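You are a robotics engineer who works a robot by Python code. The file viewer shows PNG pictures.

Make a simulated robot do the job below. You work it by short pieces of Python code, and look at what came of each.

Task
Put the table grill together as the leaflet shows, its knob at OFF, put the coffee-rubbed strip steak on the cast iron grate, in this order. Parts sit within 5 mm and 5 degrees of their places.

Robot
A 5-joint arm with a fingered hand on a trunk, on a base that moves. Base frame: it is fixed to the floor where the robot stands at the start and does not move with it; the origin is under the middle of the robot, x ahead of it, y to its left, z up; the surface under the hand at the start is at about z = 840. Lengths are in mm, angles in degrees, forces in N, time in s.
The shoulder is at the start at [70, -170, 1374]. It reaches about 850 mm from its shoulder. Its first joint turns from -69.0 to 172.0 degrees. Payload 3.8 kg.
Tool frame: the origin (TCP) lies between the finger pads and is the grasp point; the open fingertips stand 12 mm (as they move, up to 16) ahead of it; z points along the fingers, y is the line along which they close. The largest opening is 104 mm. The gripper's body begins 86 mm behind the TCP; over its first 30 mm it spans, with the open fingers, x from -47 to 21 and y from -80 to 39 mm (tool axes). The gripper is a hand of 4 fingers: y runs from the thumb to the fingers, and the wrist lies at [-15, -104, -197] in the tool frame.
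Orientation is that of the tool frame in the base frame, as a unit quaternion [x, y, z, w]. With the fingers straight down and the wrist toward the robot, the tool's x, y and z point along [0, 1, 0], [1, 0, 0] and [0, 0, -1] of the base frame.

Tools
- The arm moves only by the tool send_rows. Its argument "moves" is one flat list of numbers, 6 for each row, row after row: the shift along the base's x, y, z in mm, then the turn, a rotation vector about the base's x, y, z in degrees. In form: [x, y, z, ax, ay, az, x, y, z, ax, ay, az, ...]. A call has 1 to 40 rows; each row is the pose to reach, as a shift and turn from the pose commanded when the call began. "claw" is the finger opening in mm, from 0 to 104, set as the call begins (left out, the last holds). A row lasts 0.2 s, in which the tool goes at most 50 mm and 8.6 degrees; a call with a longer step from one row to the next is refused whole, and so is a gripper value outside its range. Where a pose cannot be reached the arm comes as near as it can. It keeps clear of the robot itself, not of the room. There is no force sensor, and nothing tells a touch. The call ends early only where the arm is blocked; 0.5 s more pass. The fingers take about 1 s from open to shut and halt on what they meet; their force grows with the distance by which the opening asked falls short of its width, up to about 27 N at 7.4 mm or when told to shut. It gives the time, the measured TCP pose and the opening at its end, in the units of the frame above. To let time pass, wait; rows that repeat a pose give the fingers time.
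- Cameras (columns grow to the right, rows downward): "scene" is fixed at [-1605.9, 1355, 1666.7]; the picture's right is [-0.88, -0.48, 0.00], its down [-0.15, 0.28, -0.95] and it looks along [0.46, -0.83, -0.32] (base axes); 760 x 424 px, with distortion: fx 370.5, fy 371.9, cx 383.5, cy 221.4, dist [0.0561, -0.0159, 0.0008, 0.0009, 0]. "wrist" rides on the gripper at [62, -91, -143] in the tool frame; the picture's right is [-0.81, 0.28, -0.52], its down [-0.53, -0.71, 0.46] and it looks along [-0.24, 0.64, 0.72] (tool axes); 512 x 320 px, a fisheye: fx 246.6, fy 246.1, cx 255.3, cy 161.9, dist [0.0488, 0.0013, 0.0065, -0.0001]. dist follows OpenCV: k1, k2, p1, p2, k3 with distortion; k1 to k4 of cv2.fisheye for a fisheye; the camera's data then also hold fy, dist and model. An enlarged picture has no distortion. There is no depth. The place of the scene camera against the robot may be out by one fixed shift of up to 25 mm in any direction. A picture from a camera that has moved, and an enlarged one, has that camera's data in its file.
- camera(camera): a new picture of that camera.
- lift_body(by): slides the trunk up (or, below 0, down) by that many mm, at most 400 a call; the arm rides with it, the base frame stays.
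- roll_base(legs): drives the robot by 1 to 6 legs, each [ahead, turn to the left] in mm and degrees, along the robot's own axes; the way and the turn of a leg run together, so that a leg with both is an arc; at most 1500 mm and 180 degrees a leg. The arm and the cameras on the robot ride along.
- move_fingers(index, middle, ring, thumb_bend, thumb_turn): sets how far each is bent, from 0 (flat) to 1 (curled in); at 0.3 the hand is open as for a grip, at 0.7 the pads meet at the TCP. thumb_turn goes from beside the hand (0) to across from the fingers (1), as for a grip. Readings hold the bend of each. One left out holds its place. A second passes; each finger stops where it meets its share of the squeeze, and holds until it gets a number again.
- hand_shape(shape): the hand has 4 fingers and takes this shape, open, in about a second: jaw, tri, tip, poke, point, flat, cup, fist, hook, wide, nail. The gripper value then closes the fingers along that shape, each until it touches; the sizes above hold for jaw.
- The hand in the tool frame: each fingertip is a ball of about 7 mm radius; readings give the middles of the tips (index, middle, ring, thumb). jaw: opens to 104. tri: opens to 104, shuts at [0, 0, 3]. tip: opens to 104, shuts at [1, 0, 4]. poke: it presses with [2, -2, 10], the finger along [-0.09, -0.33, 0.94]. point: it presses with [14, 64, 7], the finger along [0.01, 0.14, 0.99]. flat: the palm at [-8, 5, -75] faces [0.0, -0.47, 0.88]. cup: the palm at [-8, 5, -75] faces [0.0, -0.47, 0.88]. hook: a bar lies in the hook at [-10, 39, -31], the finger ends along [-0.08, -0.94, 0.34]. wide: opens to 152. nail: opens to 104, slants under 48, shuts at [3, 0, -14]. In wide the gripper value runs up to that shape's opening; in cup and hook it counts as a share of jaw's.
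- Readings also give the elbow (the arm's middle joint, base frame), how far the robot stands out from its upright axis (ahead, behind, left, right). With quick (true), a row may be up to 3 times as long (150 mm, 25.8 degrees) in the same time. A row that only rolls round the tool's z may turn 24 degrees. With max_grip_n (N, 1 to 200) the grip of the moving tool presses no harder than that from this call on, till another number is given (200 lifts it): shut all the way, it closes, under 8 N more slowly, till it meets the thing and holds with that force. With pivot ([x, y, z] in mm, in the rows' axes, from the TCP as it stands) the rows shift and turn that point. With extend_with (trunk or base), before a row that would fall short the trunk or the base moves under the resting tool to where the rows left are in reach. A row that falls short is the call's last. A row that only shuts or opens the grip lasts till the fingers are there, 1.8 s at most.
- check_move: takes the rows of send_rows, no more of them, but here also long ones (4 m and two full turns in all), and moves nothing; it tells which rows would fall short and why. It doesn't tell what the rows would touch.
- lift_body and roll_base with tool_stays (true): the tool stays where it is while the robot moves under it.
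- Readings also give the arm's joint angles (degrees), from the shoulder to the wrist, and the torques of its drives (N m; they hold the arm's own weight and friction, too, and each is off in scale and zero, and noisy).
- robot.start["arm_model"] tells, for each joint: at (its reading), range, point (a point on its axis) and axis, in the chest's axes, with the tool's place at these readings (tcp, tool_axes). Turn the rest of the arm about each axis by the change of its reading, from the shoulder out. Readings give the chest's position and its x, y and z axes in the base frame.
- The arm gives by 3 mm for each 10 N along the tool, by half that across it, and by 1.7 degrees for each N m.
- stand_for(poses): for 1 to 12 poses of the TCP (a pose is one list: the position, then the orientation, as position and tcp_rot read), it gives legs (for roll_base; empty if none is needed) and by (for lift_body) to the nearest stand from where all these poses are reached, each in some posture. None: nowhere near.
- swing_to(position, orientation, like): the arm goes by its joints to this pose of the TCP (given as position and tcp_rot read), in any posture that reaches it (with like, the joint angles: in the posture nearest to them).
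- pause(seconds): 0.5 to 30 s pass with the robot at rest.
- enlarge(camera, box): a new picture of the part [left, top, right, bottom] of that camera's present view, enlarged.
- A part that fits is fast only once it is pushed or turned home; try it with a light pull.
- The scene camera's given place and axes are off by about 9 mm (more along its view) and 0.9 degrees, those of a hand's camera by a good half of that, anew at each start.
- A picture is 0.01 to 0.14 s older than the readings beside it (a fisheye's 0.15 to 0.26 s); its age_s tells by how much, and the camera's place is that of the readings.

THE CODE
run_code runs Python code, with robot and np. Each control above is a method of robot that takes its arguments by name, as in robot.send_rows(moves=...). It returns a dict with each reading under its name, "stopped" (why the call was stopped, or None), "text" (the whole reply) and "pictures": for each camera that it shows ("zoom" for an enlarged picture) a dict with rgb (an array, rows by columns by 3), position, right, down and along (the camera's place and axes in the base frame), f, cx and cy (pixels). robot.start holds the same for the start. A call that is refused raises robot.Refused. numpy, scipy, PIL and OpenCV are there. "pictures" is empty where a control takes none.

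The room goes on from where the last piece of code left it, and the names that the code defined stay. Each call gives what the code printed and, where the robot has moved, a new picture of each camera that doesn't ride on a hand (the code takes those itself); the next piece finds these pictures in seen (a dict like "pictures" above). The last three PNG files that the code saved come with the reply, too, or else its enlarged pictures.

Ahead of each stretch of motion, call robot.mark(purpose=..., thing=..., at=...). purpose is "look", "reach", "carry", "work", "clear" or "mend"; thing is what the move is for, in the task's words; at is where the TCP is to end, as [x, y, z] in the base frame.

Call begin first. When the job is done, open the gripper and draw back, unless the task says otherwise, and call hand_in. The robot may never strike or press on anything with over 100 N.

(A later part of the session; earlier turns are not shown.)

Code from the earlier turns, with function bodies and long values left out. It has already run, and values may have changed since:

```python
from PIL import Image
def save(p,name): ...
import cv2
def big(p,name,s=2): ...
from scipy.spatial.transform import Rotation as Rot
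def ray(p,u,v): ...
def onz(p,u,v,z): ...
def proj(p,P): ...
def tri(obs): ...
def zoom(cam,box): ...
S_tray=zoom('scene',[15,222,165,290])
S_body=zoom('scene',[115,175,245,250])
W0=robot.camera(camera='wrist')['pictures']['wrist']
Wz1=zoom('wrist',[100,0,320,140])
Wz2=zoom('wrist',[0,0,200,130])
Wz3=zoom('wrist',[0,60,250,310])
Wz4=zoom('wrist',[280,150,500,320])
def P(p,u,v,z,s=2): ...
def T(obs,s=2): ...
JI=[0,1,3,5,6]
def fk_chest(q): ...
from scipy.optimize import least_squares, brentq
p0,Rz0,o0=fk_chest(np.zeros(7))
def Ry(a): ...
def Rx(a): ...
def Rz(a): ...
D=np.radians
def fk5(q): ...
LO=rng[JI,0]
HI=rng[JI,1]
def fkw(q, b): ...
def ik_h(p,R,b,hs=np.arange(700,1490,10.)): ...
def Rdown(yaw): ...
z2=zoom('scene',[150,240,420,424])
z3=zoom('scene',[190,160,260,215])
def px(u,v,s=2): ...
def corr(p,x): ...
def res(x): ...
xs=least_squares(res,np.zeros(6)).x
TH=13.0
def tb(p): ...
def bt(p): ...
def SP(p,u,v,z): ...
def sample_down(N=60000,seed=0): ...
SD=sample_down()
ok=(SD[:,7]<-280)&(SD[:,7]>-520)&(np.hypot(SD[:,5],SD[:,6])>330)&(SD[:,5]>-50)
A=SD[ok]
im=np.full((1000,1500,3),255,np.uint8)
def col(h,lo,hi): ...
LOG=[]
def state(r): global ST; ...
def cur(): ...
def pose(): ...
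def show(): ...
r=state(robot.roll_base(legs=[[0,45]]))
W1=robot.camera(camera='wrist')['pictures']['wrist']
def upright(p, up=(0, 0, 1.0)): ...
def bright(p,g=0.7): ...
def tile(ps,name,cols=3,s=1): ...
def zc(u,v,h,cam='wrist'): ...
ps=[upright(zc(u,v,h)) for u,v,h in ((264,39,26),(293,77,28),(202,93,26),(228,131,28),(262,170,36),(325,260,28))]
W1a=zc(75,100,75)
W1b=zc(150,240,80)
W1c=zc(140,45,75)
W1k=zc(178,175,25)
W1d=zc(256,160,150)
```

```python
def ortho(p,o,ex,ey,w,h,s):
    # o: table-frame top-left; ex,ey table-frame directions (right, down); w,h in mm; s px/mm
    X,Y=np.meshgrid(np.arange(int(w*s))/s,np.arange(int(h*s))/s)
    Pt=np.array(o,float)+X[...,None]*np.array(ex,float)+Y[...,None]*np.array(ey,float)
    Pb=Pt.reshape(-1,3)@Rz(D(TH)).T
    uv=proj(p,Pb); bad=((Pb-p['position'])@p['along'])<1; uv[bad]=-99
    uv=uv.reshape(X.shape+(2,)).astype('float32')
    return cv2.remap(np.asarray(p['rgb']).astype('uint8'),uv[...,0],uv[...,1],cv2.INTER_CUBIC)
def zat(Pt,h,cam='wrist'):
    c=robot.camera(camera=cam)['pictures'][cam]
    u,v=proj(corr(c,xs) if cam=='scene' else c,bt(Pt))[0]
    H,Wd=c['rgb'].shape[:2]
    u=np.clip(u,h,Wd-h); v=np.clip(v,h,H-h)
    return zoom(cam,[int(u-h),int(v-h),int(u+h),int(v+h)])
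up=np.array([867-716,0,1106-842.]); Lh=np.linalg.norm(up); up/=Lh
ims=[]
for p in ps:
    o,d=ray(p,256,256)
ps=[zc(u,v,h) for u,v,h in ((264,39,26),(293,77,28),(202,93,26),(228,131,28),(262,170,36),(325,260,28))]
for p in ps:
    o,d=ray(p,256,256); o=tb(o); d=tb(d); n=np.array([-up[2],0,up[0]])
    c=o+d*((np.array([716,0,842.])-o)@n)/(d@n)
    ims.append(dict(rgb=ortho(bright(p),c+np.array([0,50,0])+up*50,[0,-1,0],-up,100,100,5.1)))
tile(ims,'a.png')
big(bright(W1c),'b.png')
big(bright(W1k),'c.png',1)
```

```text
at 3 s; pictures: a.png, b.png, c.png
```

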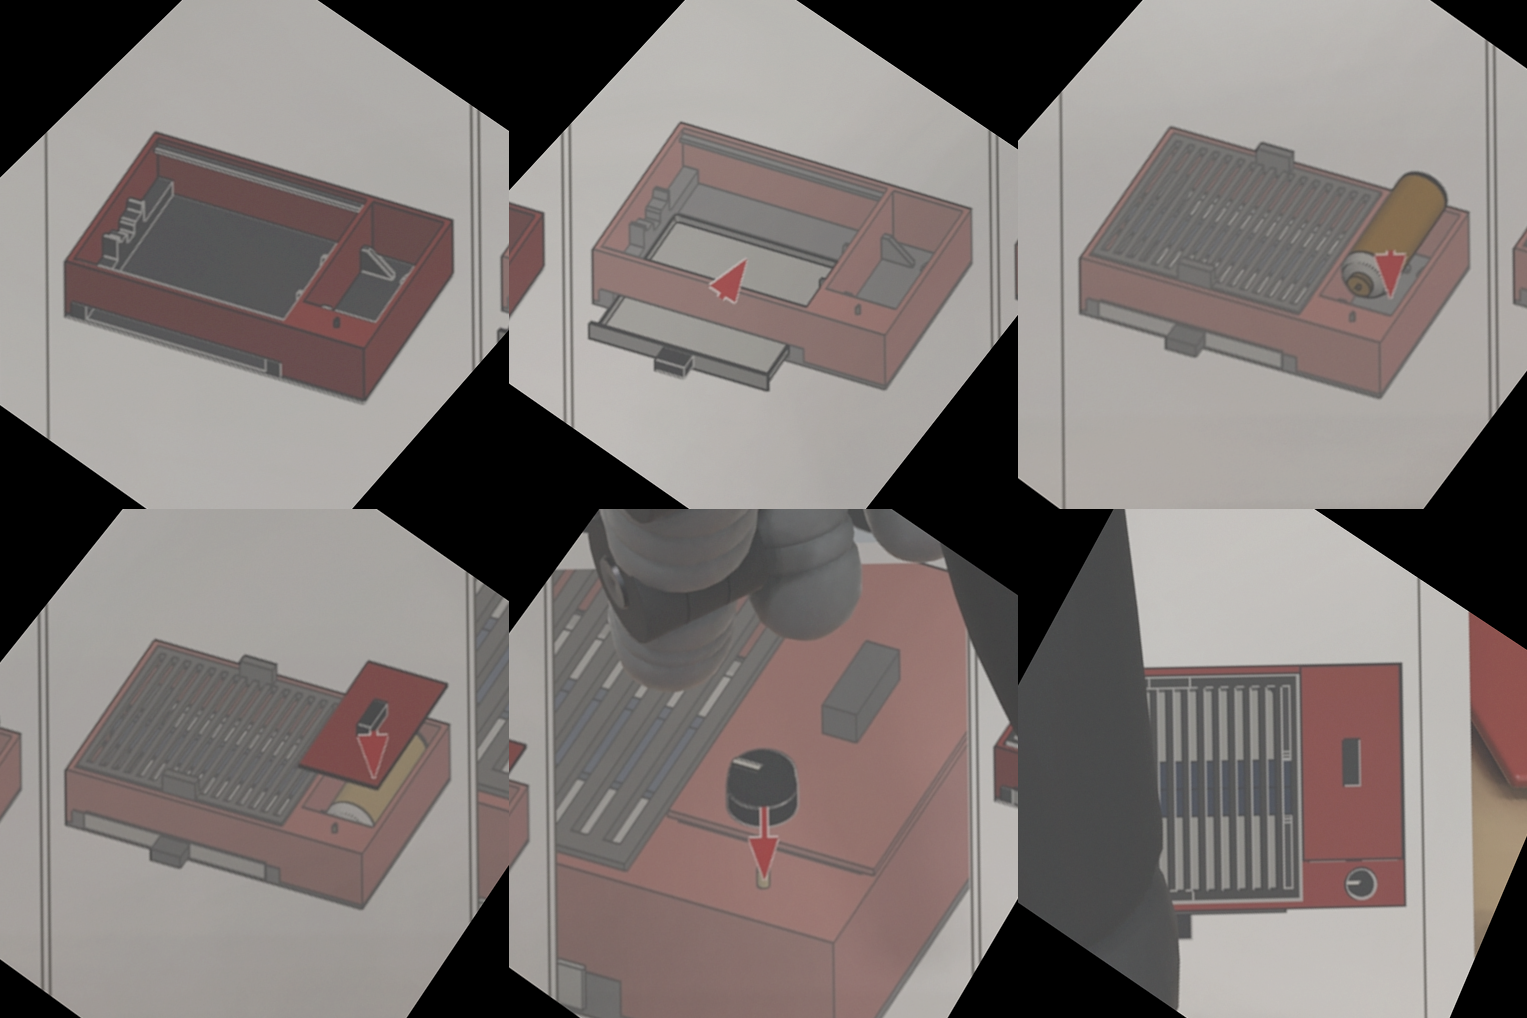

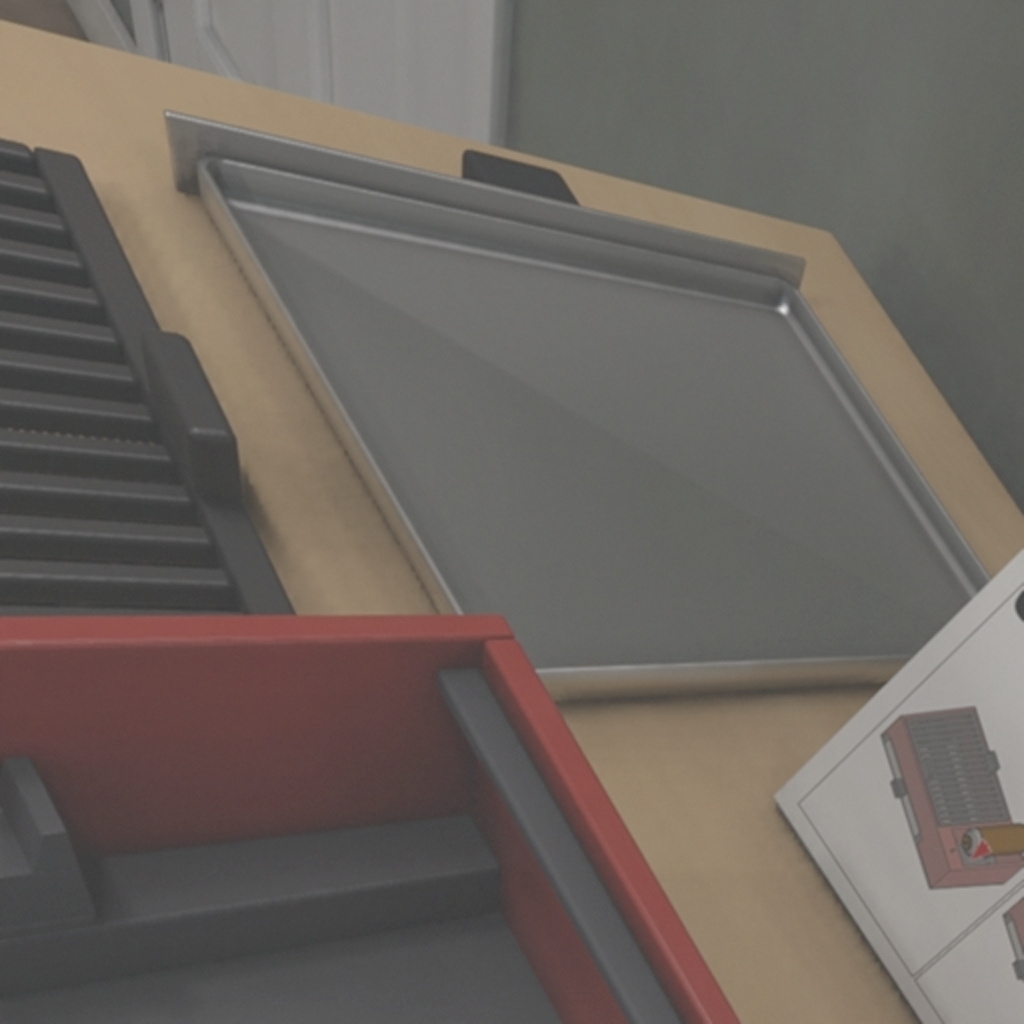

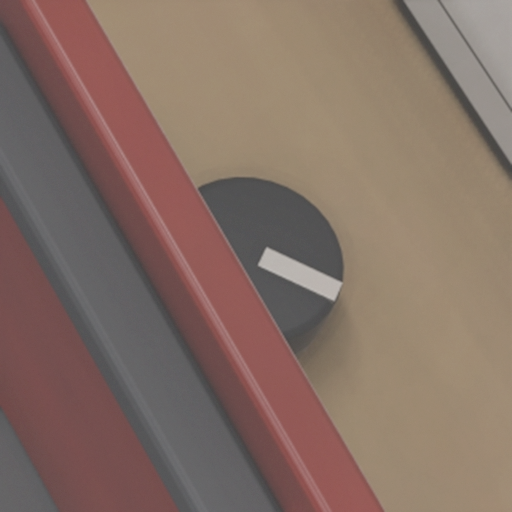

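```python
T0=(np.array(robot.start['position']),Rot.from_quat(robot.start['tcp_rot']).as_matrix())
for p in (W0,Wz1,Wz2,Wz3,Wz4): p['tool']=T0
for p in (W1,W1a,W1b,W1c,W1d,W1k): p['tool']=pose()
_zoom=zoom
def zoom(cam,box):
    p=robot.enlarge(camera=cam,box=box)['pictures']['zoom']
    if cam=='wrist': p['tool']=pose()
    return p
def wcam():
    p=robot.camera(camera='wrist')['pictures']['wrist']; p['tool']=pose(); return p
W1e=zc(320,270,50); big(bright(W1e),'a.png')
W1f=zoom('wrist',[130,240,290,320]); big(bright(W1f),'b.png')
S1=zoom('scene',[160,180,260,235]); big(bright(S1),'c.png')
W1g=zoom('wrist',[0,200,120,320])
```

```text
at 3 s; pictures: a.png, b.png, c.png
```

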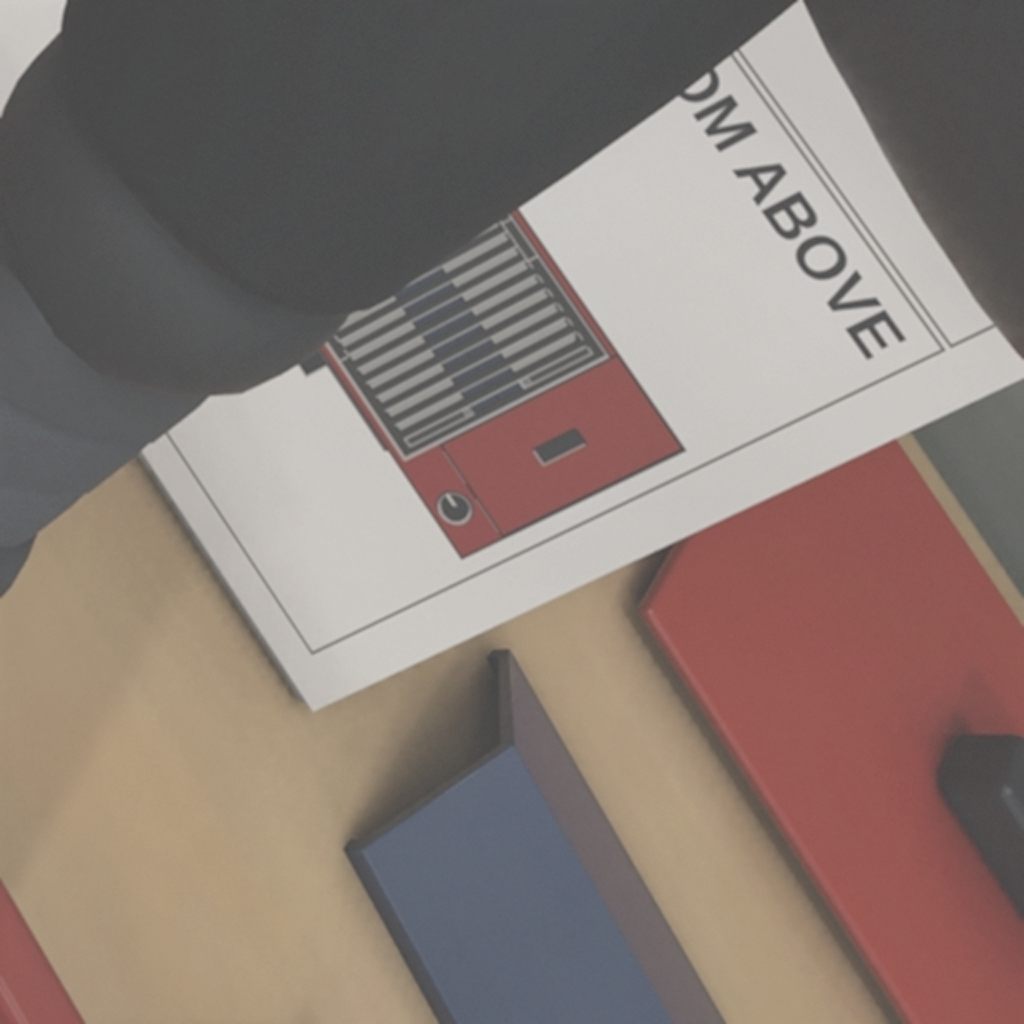

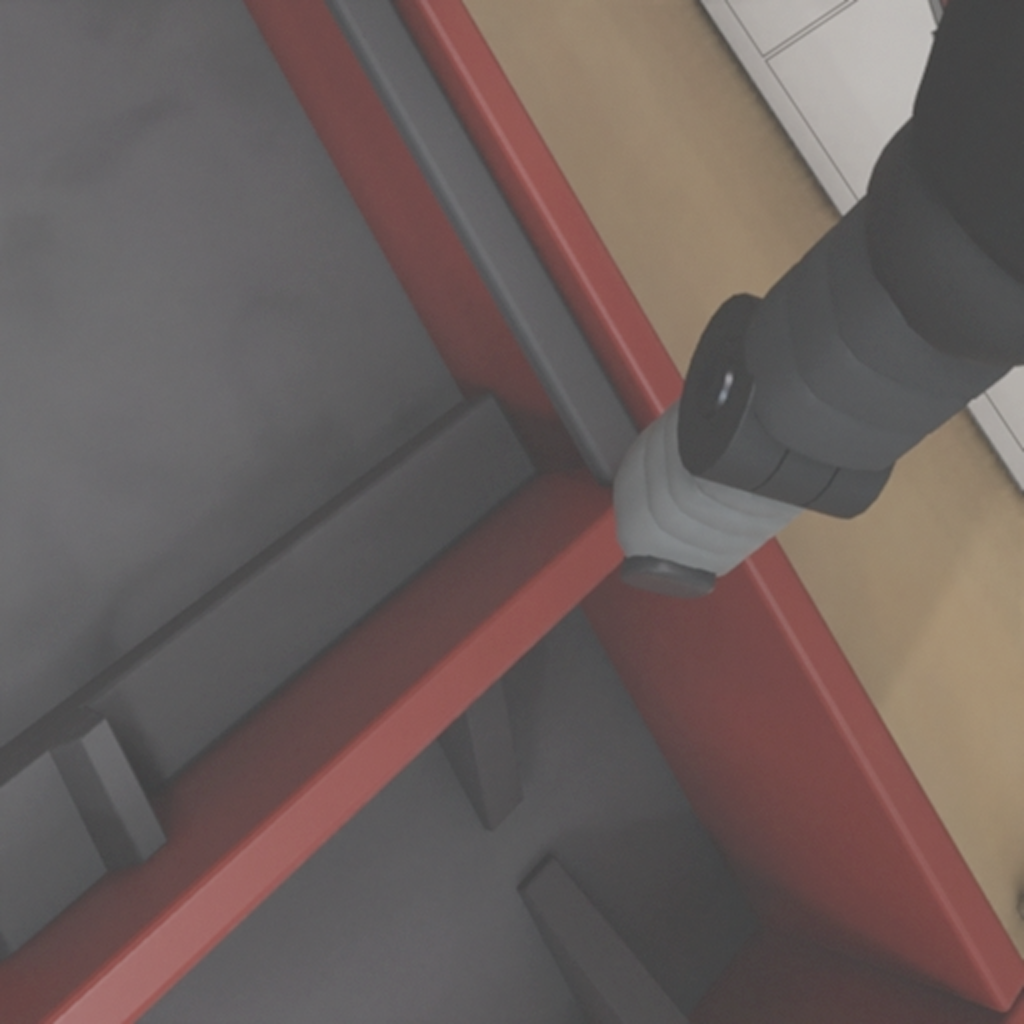

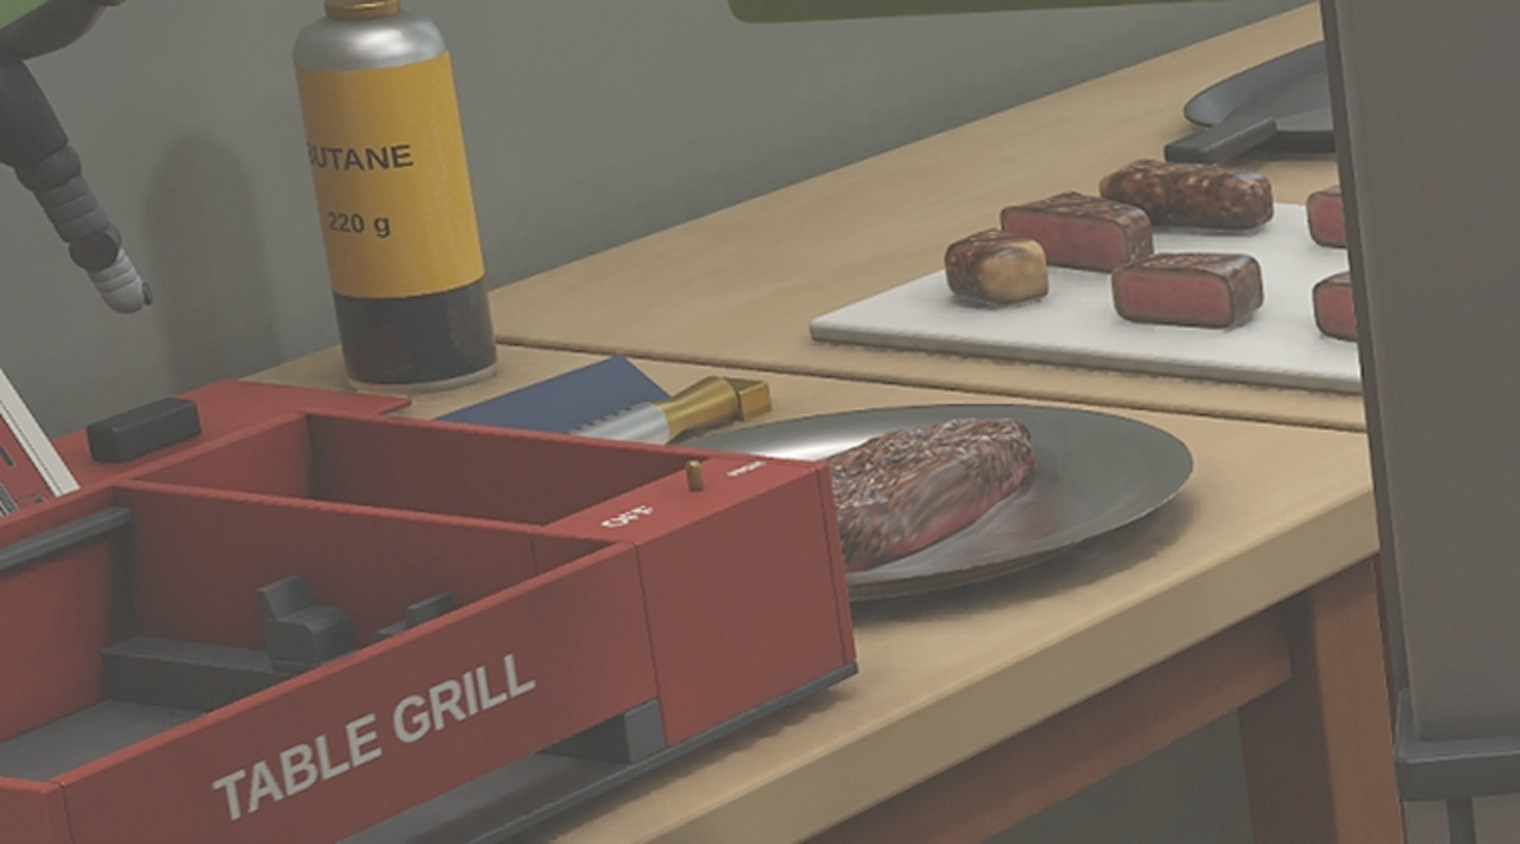

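```python
OBS={}
def ob(name,*l):
    for p,u,v in l: OBS.setdefault(name,[]).append((p,*px(u,v)))
ob('leaf_br',(Wz1,150,419),(Wz2,755,794),(Wz3,648,59),(W1e,314,711))
ob('leaf_br_in',(Wz1,129,390),(W1e,313,653))
ob('leaf_pic1',(Wz1,138,298),(W1e,462,558))
ob('leaf_pic2',(Wz1,166,178),(W1e,685,450))
ob('leaf_knob',(Wz1,118,274),(W1e,454,508))
ob('leaf_l3',(Wz1,207,50),(W1e,944,350))
ob('cov1',(Wz1,326,389),(W1e,643,611))
ob('cov4',(Wz1,675,589),(S1,410,399),(z3,186,705))
ob('cov3',(Wz1,696,498),(S1,228,379))
ob('tent_ridge_l',(Wz1,233,393),(W1e,512,744))
ob('tent_ridge_r',(Wz1,740,696),(S1,625,355))
ob('tent_fl',(Wz1,198,457),(W1e,361,851))
ob('body_br_in',(Wz2,611,725),(W1f,1010,1010),(S1,305,416))
ob('body_fr_bot',(Wz3,15,606),(S1,858,672))
ob('can_tip',(Wz1,948,324),(z3,136,291))
ob('leaf_tr',(Wz2,880,283),(S_body,335,36))
ob('leaf_bl',(W1c,775,797),(S_tray,953,268))
ob('body_bl_top',(W1c,503,616),(W1a,871,482),(S_tray,1080,114),(S_body,130,581))
ob('tray_p1',(W1c,165,111),(W1a,623,111),(S_tray,478,479))
ob('tray_p2',(W1c,806,259),(S_tray,85,416))
ob('grate_bl',(W1c,78,157),(S_tray,555,512))
ob('table_bl',(W1c,833,232))
ob('seat_r_back',(W1f,106,719),(S1,259,588))
xw=np.zeros(6)
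def cw(p,x=None):
    x=xw if x is None else x
    tp,R=p['tool']; Rr=R@Rot.from_rotvec(np.radians(x[:3])).as_matrix()@R.T; q=dict(p)
    for k in ('right','down','along'): q[k]=Rr@np.array(p[k])
    q['position']=np.array(p['position'])+R@x[3:6]; return q
def C(p,a=None,b=None): return cw(p,a) if 'tool' in p else corr(p,xs if b is None else b)
def solve_pts(a,b):
    out={};r=[]
    for n,l in OBS.items():
        if len({id(p['tool'][0]) if 0 else tuple(np.round(p['position'])) for p,_,_ in l})<2: continue
        rays=[ray(C(p,a,b),u,v) for p,u,v in l]; w=[1/0.7 if 'tool' in p else 1/1.5 for p,_,_ in l]
        A=np.zeros((3,3));bb=np.zeros(3)
        for (o,d),ww in zip(rays,w): M=(np.eye(3)-np.outer(d,d))*ww*ww; A+=M;bb+=M@o
        X=np.linalg.solve(A,bb); e=[np.cross(X-o,d)*ww for (o,d),ww in zip(rays,w)]
        out[n]=(tb(X),max(np.linalg.norm(x)/ww for x,ww in zip(e,w))); r+=list(np.concatenate(e))
    return out,r
EXTRA=[]
def BA(verbose=True):
    global xw,xs,PT
    def f(x):
        o,r=solve_pts(x[:6],x[6:])
        for g in EXTRA: r+=list(g(o,x[:6],x[6:]))
        return np.array(r+list(x[:3]/0.4)+list(x[3:6]/3)+list(x[6:9]/0.7)+list(x[9:]/15))
    s=least_squares(f,np.r_[xw,xs],loss='soft_l1'); xw=s.x[:6]; xs=s.x[6:]
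    PT=solve_pts(xw,xs)[0]; print('xw',np.round(xw,2).tolist(),'xs',np.round(xs,2).tolist(),'cost %.1f'%s.cost)
    if verbose:
        for n,(X,e) in PT.items(): print('%-14s'%n,X,'%.1f'%e)
BA()
```

```text
xw [-0.09, 0.09, -0.08, -1.44, -0.17, -0.11] xs [0.4, 1.05, -0.45, -2.36, -11.55, -2.9] cost 5.7
leaf_br        [ 712.8 -227.7  848.2] 1.0
leaf_br_in     [ 715.4 -217.7  854.3] 0.0
leaf_pic1      [ 732.6 -213.2  885.8] 0.1
leaf_pic2      [ 755.7 -212.6  926. ] 0.1
leaf_knob      [ 734.5 -204.6  889.7] 0.1
leaf_l3        [ 779.  -215.5  967.2] 0.0
cov1           [ 799.2 -273.9  848.8] 0.1
cov4           [ 798.7 -479.9  850.1] 0.1
cov3           [ 903.4 -480.2  850.1] 0.4
tent_ridge_l   [ 734.3 -252.3  866.1] 0.3
tent_ridge_r   [ 712.9 -524.6  867.9] 1.2
tent_fl        [ 705.4 -250.4  847.3] 0.2
body_br_in     [ 592.8 -207.9  941. ] 0.8
body_fr_bot    [ 337.6 -211.7  852.2] 0.6
can_tip        [ 839.5 -533.9 1036.2] 0.4
leaf_tr        [ 862.9 -222.1 1107.5] 0.0
leaf_bl        [701.4 190.9 847.4] 0.9
body_bl_top    [601.2 183.  942. ] 0.5
tray_p1        [624.  485.3 869.4] 0.2
tray_p2        [867.9 484.8 868.6] 0.4
grate_bl       [596.5 476.7 853.5] 0.9
seat_r_back    [507.4 -83.6 913.2] 0.4
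at 3 s; pictures: none, as the robot has not moved
```

```python
import time
# from here on all planning is in the table frame (u,v,z); b=(u,v,heading,chest z)
def curT():
    q,b=cur(); c=tb([b[0],b[1],0]); return q,np.array([c[0],c[1],b[2]-TH,b[3]])
def poseT():
    p,R=pose(); return tb(p),Rz(D(-TH))@R
LEGS=np.array([[345,550],[345,-560],[345,-640],[870,550],[870,-530]])
def legclear(b):
    oc=np.array([[272,150],[150,309],[-150,309],[-272,150],[-272,-150],[-150,-309],[150,-309],[272,-150]],np.float32)
    oc=(oc@Rz(D(b[2]))[:2,:2].T+np.array(b[:2])).astype(np.float32)
    return min(-cv2.pointPolygonTest(oc.reshape(-1,1,2),(float(l[0]),float(l[1])),True)-35 for l in LEGS)
def margin(q): return min(np.min(np.array(q)-LO),np.min(HI-np.array(q)))
t=time.time(); rows=[]
for ub in (0,50,100,150,200):
  for vb in (750,800,850,900,950,1000):
    for hd in (-10,0,10,20,30,40,50,60):
        if legclear((ub,vb,hd))<30: continue
        for q,h in ik_h([746,497,863],Rdown(-90),(ub,vb,hd),np.arange(1150,1490,30.)):
            rows.append((ub,vb,hd,h,*q,legclear((ub,vb,hd))))
for r in rows: print(np.round(r).astype(int).tolist())
print(time.time()-t)
```

```text
[0, 750, 40, 1222, 37, 49, 47, -99, 95, 31]
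[0, 750, 50, 1331, 40, 51, 9, -69, 99, 49]
[0, 800, 40, 1263, 38, 50, 33, -86, 93, 69]
[0, 800, 50, 1304, 44, 56, 2, -64, 93, 81]
[0, 850, 40, 1251, 42, 54, 24, -80, 88, 108]
[0, 900, 40, 1200, 46, 59, 21, -79, 81, 146]
[50, 800, 40, 1385, 31, 43, 23, -71, 101, 37]
[50, 850, 30, 1269, 32, 45, 49, -92, 92, 63]
[50, 850, 40, 1370, 36, 47, 11, -63, 96, 75]
[50, 900, 30, 1286, 35, 47, 36, -81, 89, 107]
[50, 900, 40, 1335, 41, 53, 3, -58, 89, 114]
[50, 950, 30, 1262, 40, 51, 27, -75, 83, 150]
[50, 1000, 30, 1187, 47, 58, 26, -78, 74, 193]
[100, 850, 30, 1386, 22, 40, 44, -79, 100, 38]
[100, 850, 40, 1440, 30, 43, 5, -53, 102, 43]
[100, 900, 30, 1394, 27, 42, 29, -68, 96, 82]
[100, 950, 20, 1252, 32, 45, 54, -90, 84, 116]
[100, 950, 30, 1375, 34, 46, 16, -59, 90, 125]
[100, 1000, 20, 1256, 36, 47, 41, -81, 80, 163]
[100, 1000, 30, 1330, 41, 52, 7, -55, 82, 168]
[150, 900, 20, 1343, 18, 39, 63, -90, 95, 52]
[150, 900, 30, 1460, 20, 39, 27, -60, 102, 57]
[150, 950, 20, 1375, 21, 40, 47, -76, 92, 99]
[150, 950, 30, 1442, 28, 43, 10, -50, 95, 100]
[150, 1000, 20, 1377, 28, 43, 32, -65, 88, 146]
[200, 900, 20, 1409, 9, 37, 64, -83, 101, 34]
[200, 950, 10, 1267, 19, 39, 80, -101, 86, 75]
[200, 950, 20, 1439, 13, 38, 47, -69, 98, 81]
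[200, 1000, 10, 1324, 20, 40, 63, -85, 85, 124]
[200, 1000, 20, 1444, 21, 40, 29, -57, 93, 128]
1.381812334060669
at 3 s; pictures: none, as the robot has not moved
```

```python
for n,(u,v,z) in dict(legfl=(90,838,0),legfl2=(55,830,0),legfl3=(122,808,0),island_foot=(1300,785,0),wall=(45,485,0),wall2=(345,280,0),leg_b=(368,292,0)).items():
    print(n,SP(z2,u,v,z))
print(SP(S_tray,865,712,845))
def simlegs(b,legs,n=12):
    b=np.array(b[:3],float); out=[b.copy()]
    for d,a in legs:
        for i in range(n):
            h=D(b[2]+a/n/2); L=d/n*(np.sinc(D(a/n)/2/np.pi))
            b=b+np.array([L*np.cos(h),L*np.sin(h),a/n]); out.append(b.copy())
    return np.array(out)
def ikq(p,R,b,q0,w=(1,1,10),freeh=False,frame='tool',wq=0.0):
    """position exact; orientation errors (deg) about tool x,y,z weighted by w"""
    w=np.array(w,float)
    def f(x):
        bb=list(b); 
        if freeh: bb[3]=x[5]
        pp,RR,_,_=fkw(x[:5],bb)
        e=Rot.from_matrix(R.T@RR if frame=='tool' else RR@R.T).as_rotvec(degrees=True)
        r=np.r_[(pp-p)*30,e*w,(x[:5]-q0)*wq]
        return np.r_[r,(x[5]-b[3])*freeh] if freeh else r
    x0=np.r_[np.clip(q0,LO+1.01,HI-1.01),b[3]] if freeh else np.clip(q0,LO+1.01,HI-1.01)
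    lo=np.r_[LO+1,600] if freeh else LO+1; hi=np.r_[HI-1,1487] if freeh else HI-1
    s=least_squares(f,x0,bounds=(lo,hi)); bb=list(b)
    if freeh: bb[3]=s.x[5]
    pp,RR,_,_=fkw(s.x[:5],bb)
    e=Rot.from_matrix(R.T@RR if frame=='tool' else RR@R.T).as_rotvec(degrees=True)
    return s.x[:5],bb[3],pp-p,e
q,b=curT()
def f(x): return simlegs(b,[[0,x[0]],[x[1],0],[480,x[2]]])[-1]-np.array([150,950,20])
x=least_squares(f,[65,600,-77]).x; legs=[[0,x[0]],[x[1],0],[480,x[2]]]; print(np.array(legs))
path=simlegs(b,legs); print('leg clear',min(legclear(p) for p in path),'max tcp u',max(fkw(q,[*p,b[3]])[0][0] for p in path))
bb=[150,950,20,1375]; qg=np.array([21,40,47,-76,92.])
for dz in (0,20,40,60,80,120):
    print(dz,ikq(np.array([746,497,863+dz]),Rdown(-90),bb,qg))
qa=ikq(np.array([746,497,863+80]),Rdown(-90),bb,qg)[0]
for s in np.linspace(0,1,9):
    p,R,E,W=fkw(q+(qa-q)*s,bb); print(p,E,W,R[:,2])
```

```text
legfl [352.4 537.2  -0. ]
legfl2 [400.  539.4   0. ]
legfl3 [352.4 493.5   0. ]
island_foot [-961.5   81.4    0. ]
wall [947.3  54.4   0. ]
wall2 [ 935.2 -548.5    0. ]
leg_b [ 867.8 -526.4    0. ]
[305.4 570.  845. ]
[[  0.   65.9]
 [575.5   0. ]
 [480.  -77.8]]
leg clear 73.51729200326352 max tcp u 728.0364185451632
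0 (array([ 21.3,  40.2,  47.4, -76.1,  92.4]), 1375, array([-0., -0.,  0.]), array([ 0.,  0., -0.]))
20 (array([ 20. ,  41.3,  52.5, -80.8,  92.2]), 1375, array([ 0.,  0., -0.]), array([-1.4, -0.6,  0. ]))
40 (array([ 19.2,  42.4,  56.9, -85.1,  91.9]), 1375, array([ 0.,  0., -0.]), array([-2.6, -1.1,  0. ]))
60 (array([ 18.8,  43.5,  60.7, -89. ,  91.3]), 1375, array([ 0.,  0., -0.]), array([-3.7, -1.6,  0. ]))
80 (array([ 18.7,  44.6,  63.9, -92.7,  90.4]), 1375, array([ 0.,  0., -0.]), array([-4.8, -2.2,  0. ]))
120 (array([ 19.4,  46.8,  69.3, -99.5,  88.2]), 1375, array([ 0.,  0., -0.]), array([-6.4, -3.4,  0. ]))
[ 728.   772.5 1028.9] [ 536.2  621.1 1473.5] [ 635.4  722.7 1226.4] [-0. -0. -1.]
[ 812.8  698.4 1092.7] [ 496.7  572.8 1463.3] [ 657.5  677.  1252.3] [ 0.3 -0.  -1. ]
[ 857.   606.9 1149.1] [ 459.3  535.5 1435.7] [ 668.9  630.8 1267.7] [ 0.5 -0.1 -0.9]
[ 863.8  513.  1180.2] [ 428.8  511.9 1393.8] [ 673.2  589.3 1269.2] [ 0.6 -0.3 -0.8]
[ 843.6  433.8 1176.1] [ 409.   503.8 1342. ] [ 675.2  557.7 1255.7] [ 0.5 -0.4 -0.8]
[ 810.9  385.3 1137.2] [ 402.1  511.9 1286.3] [ 679.9  541.3 1229.5] [ 0.4 -0.4 -0.8]
[ 779.   378.4 1073.8] [ 408.6  536.1 1232.8] [ 691.1  544.4 1195.3] [ 0.3 -0.4 -0.9]
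[ 756.7  417.  1002.9] [ 427.1  575.2 1187.6] [ 710.8  569.5 1159.9] [ 0.1 -0.3 -1. ]
[746. 497. 943.] [ 454.5  627.  1155.6] [ 738.3  617.4 1131.4] [-0.  -0.1 -1. ]
at 3 s; pictures: none, as the robot has not moved
```

```python
LEGS=np.array([[376,516],[376,-535],[376,-660],[870,516],[870,-530]])
robot.mark(purpose='reach',thing='drip tray',at=bt([746,497,863]).tolist())
r=state(robot.roll_base(legs=[[float(a),float(c)] for a,c in legs])); show(); print(r['robot x, y, heading'])
W2=wcam(); big(W2,'a.png',3)
```

```text
t 12.8 stopped None | tcp(table) [ 712.5  762.2 1028.3] w 103.7 | base(table) [ 134.1  943.7 1373.8] hd 19.77 | q [-53.  126.8 111.6 -21.6 126.8] | model err [-0.9  1.8  0.1] [ 0.1 -0.1 -0. ]
[-79.9, 952.8, 33.0]
at 13 s; pictures: scene, a.png
```

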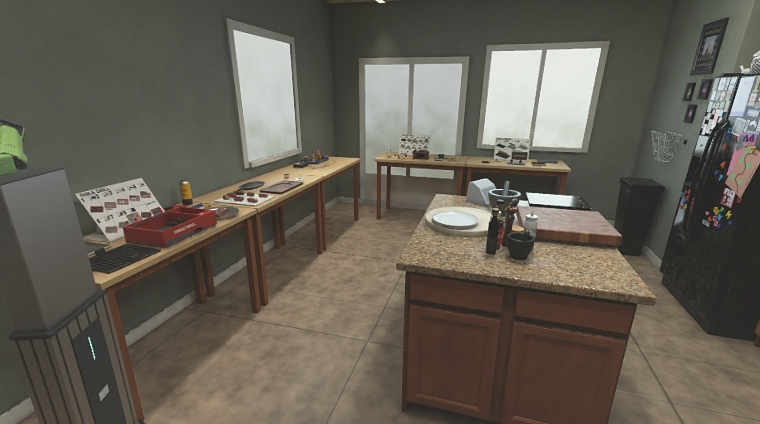

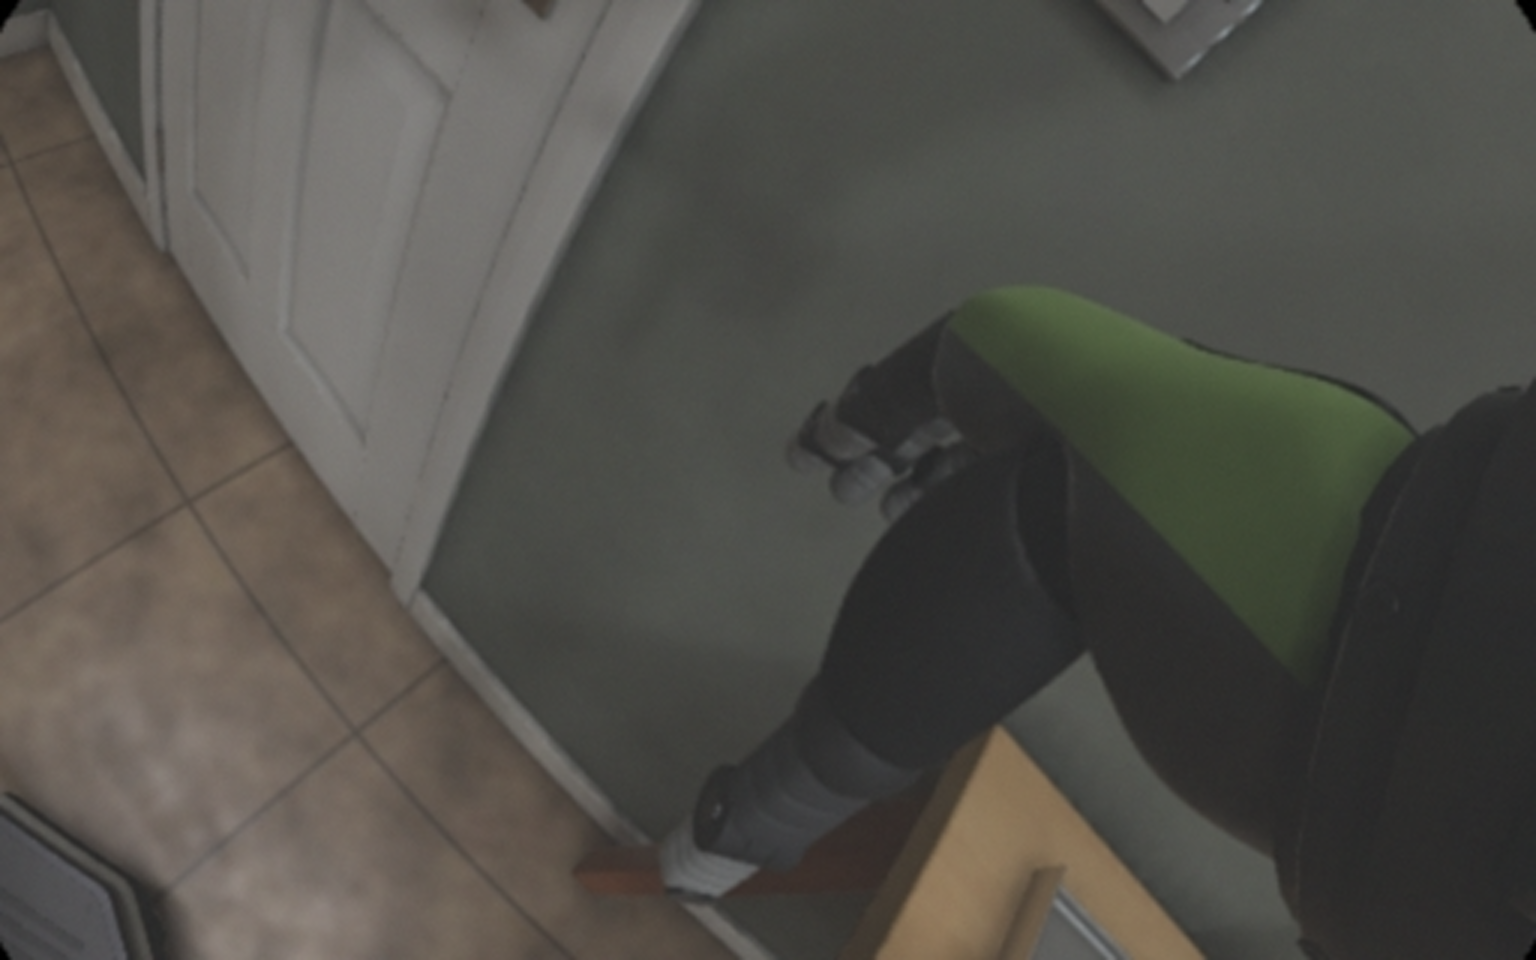

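```python
W2a=zoom('wrist',[280,225,400,320])
def qpath(q0,q1,b,via=None,n=24,wp=0.12):
    """joint path near the joint-space line whose TCP follows a smooth curve (Bezier through control points via)"""
    p0=fkw(q0,b)[0]; p1=fkw(q1,b)[0]; cp=[p0]+[np.array(v,float) for v in (via or [])]+[p1]
    out=[np.array(q0,float)]
    for s in np.linspace(0,1,n+1)[1:-1]:
        c=list(cp)
        while len(c)>1: c=[a+(d-a)*s for a,d in zip(c[:-1],c[1:])]
        qr=q0+(q1-q0)*s
        f=lambda q:np.r_[(fkw(q,b)[0]-c[0])*wp*10,q-qr]
        out.append(least_squares(f,np.clip(out[-1],LO+1.01,HI-1.01),bounds=(LO+1,HI-1)).x)
    return np.array(out+[np.array(q1,float)])
def retime(Q,b,vmax=38,wmax=6.5,jmax=9,ease=True):
    Q=np.array(Q); Qd=np.vstack([Q[i]+(Q[i+1]-Q[i])*s for i in range(len(Q)-1) for s in np.arange(4)/4]+[Q[-1]])
    F=[fkw(q,b) for q in Qd]
    c=np.r_[0,np.cumsum([max(np.linalg.norm(a[0]-d[0])/vmax,np.degrees(Rot.from_matrix(a[1]@d[1].T).magnitude())/wmax,np.abs(qa-qd).max()/jmax,1e-6) for a,d,qa,qd in zip(F[:-1],F[1:],Qd[:-1],Qd[1:])])]
    L=c[-1]; n=int(np.ceil(L+(1 if ease and L>1 else 0))); n=max(n,1)
    w=np.ones(n)
    if ease and n>2: w[0]=w[-1]=0.5
    s=np.cumsum(w)/w.sum()*L
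    return np.stack([np.interp(s,c,Qd[:,j]) for j in range(5)],1)
def rows_of(poses):
    p,R=pose(); out=[]
    for pt,Rt in poses:
        out+=list(bt(pt)-p)+list(Rot.from_matrix(Rz(D(TH))@Rt@R.T).as_rotvec(degrees=True))
    return [round(float(x),2) for x in out]
def runq(Qr,b,dry=False,**kw):
    mv=rows_of([fkw(q,b)[:2] for q in Qr])
    c=robot.check_move(moves=mv); msg=c['text'].split('\n')[0]
    if dry or 'every row' not in msg:
        print(len(Qr),'rows:',msg[:300]); return False
    r=state(robot.send_rows(moves=mv,**kw)); show(); return True
def desc(Q,b,k=3):
    for q in list(Q[::k])+[Q[-1]]:
        p,R,E,W=fkw(q,b); print(q,'tcp',p,'el',E,'wr',W,'tilt %.0f'%np.degrees(np.arccos(-R[2,2])))
q,b=curT()
print(ik_h([746,497,864],Rdown(-90),b[:3]))
qg,_,ep,er=ikq(np.array([746,497,864]),Rdown(-90),b,qg); print(qg,er)
qa,_,ep,er=ikq(np.array([746,500,935]),Rdown(-90),b,qg); print(qa,er)
Q=retime(qpath(q,qa,b,via=[[770,560,1060]]),b); desc(Q,b,2); runq(Q,b,dry=True)
```

```text
[(array([ 23.6,  41. ,  51.2, -81.6,  90.4]), 1341.5208090435162)]
[ 25.5  39.4  42.8 -73.9  90.8] [ 2.1  1.  -0. ]
[ 22.6  42.9  59.4 -89.8  89.5] [-1.9 -0.9  0. ]
[-51.9 123.4 111.6 -23.1 125.6] tcp [ 715.8  752.7 1030. ] el [ 508.9  597.5 1465.9] wr [ 614.9  703.9 1223.7] tilt 2
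[-47.5 110.7 111.3 -29.4 121. ] tcp [ 729.   706.  1034.1] el [ 466.9  546.  1433.1] wr [ 599.2  668.4 1212.3] tilt 9
[-42.1  98.3 109.8 -34.8 116.7] tcp [ 738.7  661.6 1034.7] el [ 422.5  510.5 1390.5] wr [ 586.8  641.2 1197.6] tilt 15
[-35.4  86.1 108.  -39.8 113. ] tcp [ 744.8  629.2 1030.9] el [ 382.1  493.  1338.1] wr [ 578.1  626.7 1180.1] tilt 21
[-28.   75.3 106.1 -47.2 109.2] tcp [ 750.2  601.4 1023.7] el [ 354.8  494.2 1283.7] wr [ 577.2  625.8 1163.4] tilt 25
[-20.   66.  103.4 -56.6 105.3] tcp [ 754.1  576.5 1013.4] el [ 343.7  509.7 1233.7] wr [ 587.   632.9 1151. ] tilt 26
[-11.6  58.3  99.3 -66.8 101.5] tcp [ 756.1  555.6 1001.2] el [ 348.6  533.9 1193.2] wr [ 607.8  642.1 1144.6] tilt 24
[ -2.7  52.4  93.2 -76.6  98. ] tcp [756.4 538.7 988.4] el [ 366.8  561.7 1165.4] wr [ 637.7  647.6 1143.6] tilt 20
[  6.4  47.9  84.5 -84.8  94.9] tcp [755.2 524.8 974.8] el [ 394.1  589.4 1151.1] wr [ 673.6  645.3 1144.7] tilt 14
[ 15.9  44.7  72.  -90.   91.9] tcp [751.8 511.5 956.9] el [ 426.9  615.4 1149.7] wr [ 711.4  631.1 1141.6] tilt 7
[ 22.6  42.9  59.4 -89.8  89.5] tcp [746. 500. 935.] el [ 451.2  632.2 1155.7] wr [ 734.2  611.  1128.8] tilt 2
[ 22.6  42.9  59.4 -89.8  89.5] tcp [746. 500. 935.] el [ 451.2  632.2 1155.7] wr [ 734.2  611.  1128.8] tilt 2
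21 rows: every row is in reach
at 13 s; pictures: scene, 076_zoom.png
```

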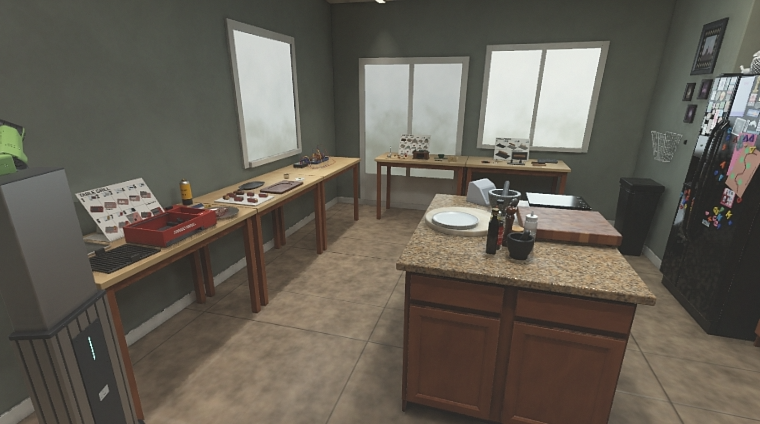

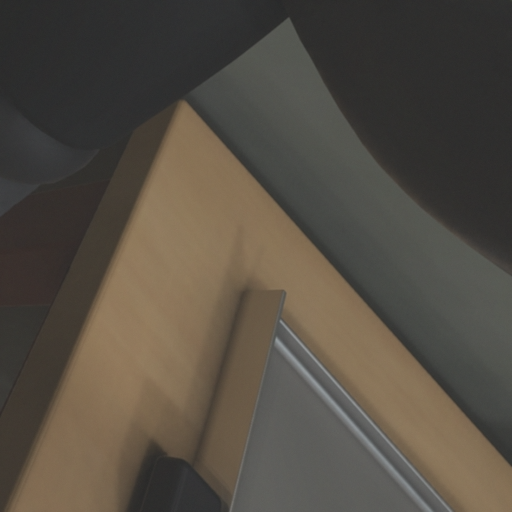

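```python
runq(Q,b,claw=54); print(ST['fingertips'], ST['joint torques'])
W3=wcam(); big(W3,'a.png',3)
W3a=zat([746,495,865],70); big(bright(W3a),'b.png')
W3b=zoom('wrist',[100,0,330,170]); big(bright(W3b),'c.png')
```

```text
t 17.4 stopped None | tcp(table) [745.9 502.3 933.8] w 53.6 | base(table) [ 134.2  943.6 1373.8] hd 19.77 | q [ 22.6  42.8  59.6 -90.1  89.6] | model err [ 0.1 -0.8  1.2] [-0.  -0.   0.1]
[[6.1, 34.6, 3.2], [-10.7, 34.6, 4.2], [-27.1, 34.3, -0.2], [-0.3, -34.8, 2.9]] [10.76, 9.99, -0.72, 4.15, 0.05, 0.07, 0.22]
at 17 s; pictures: scene, a.png, b.png, c.png
```

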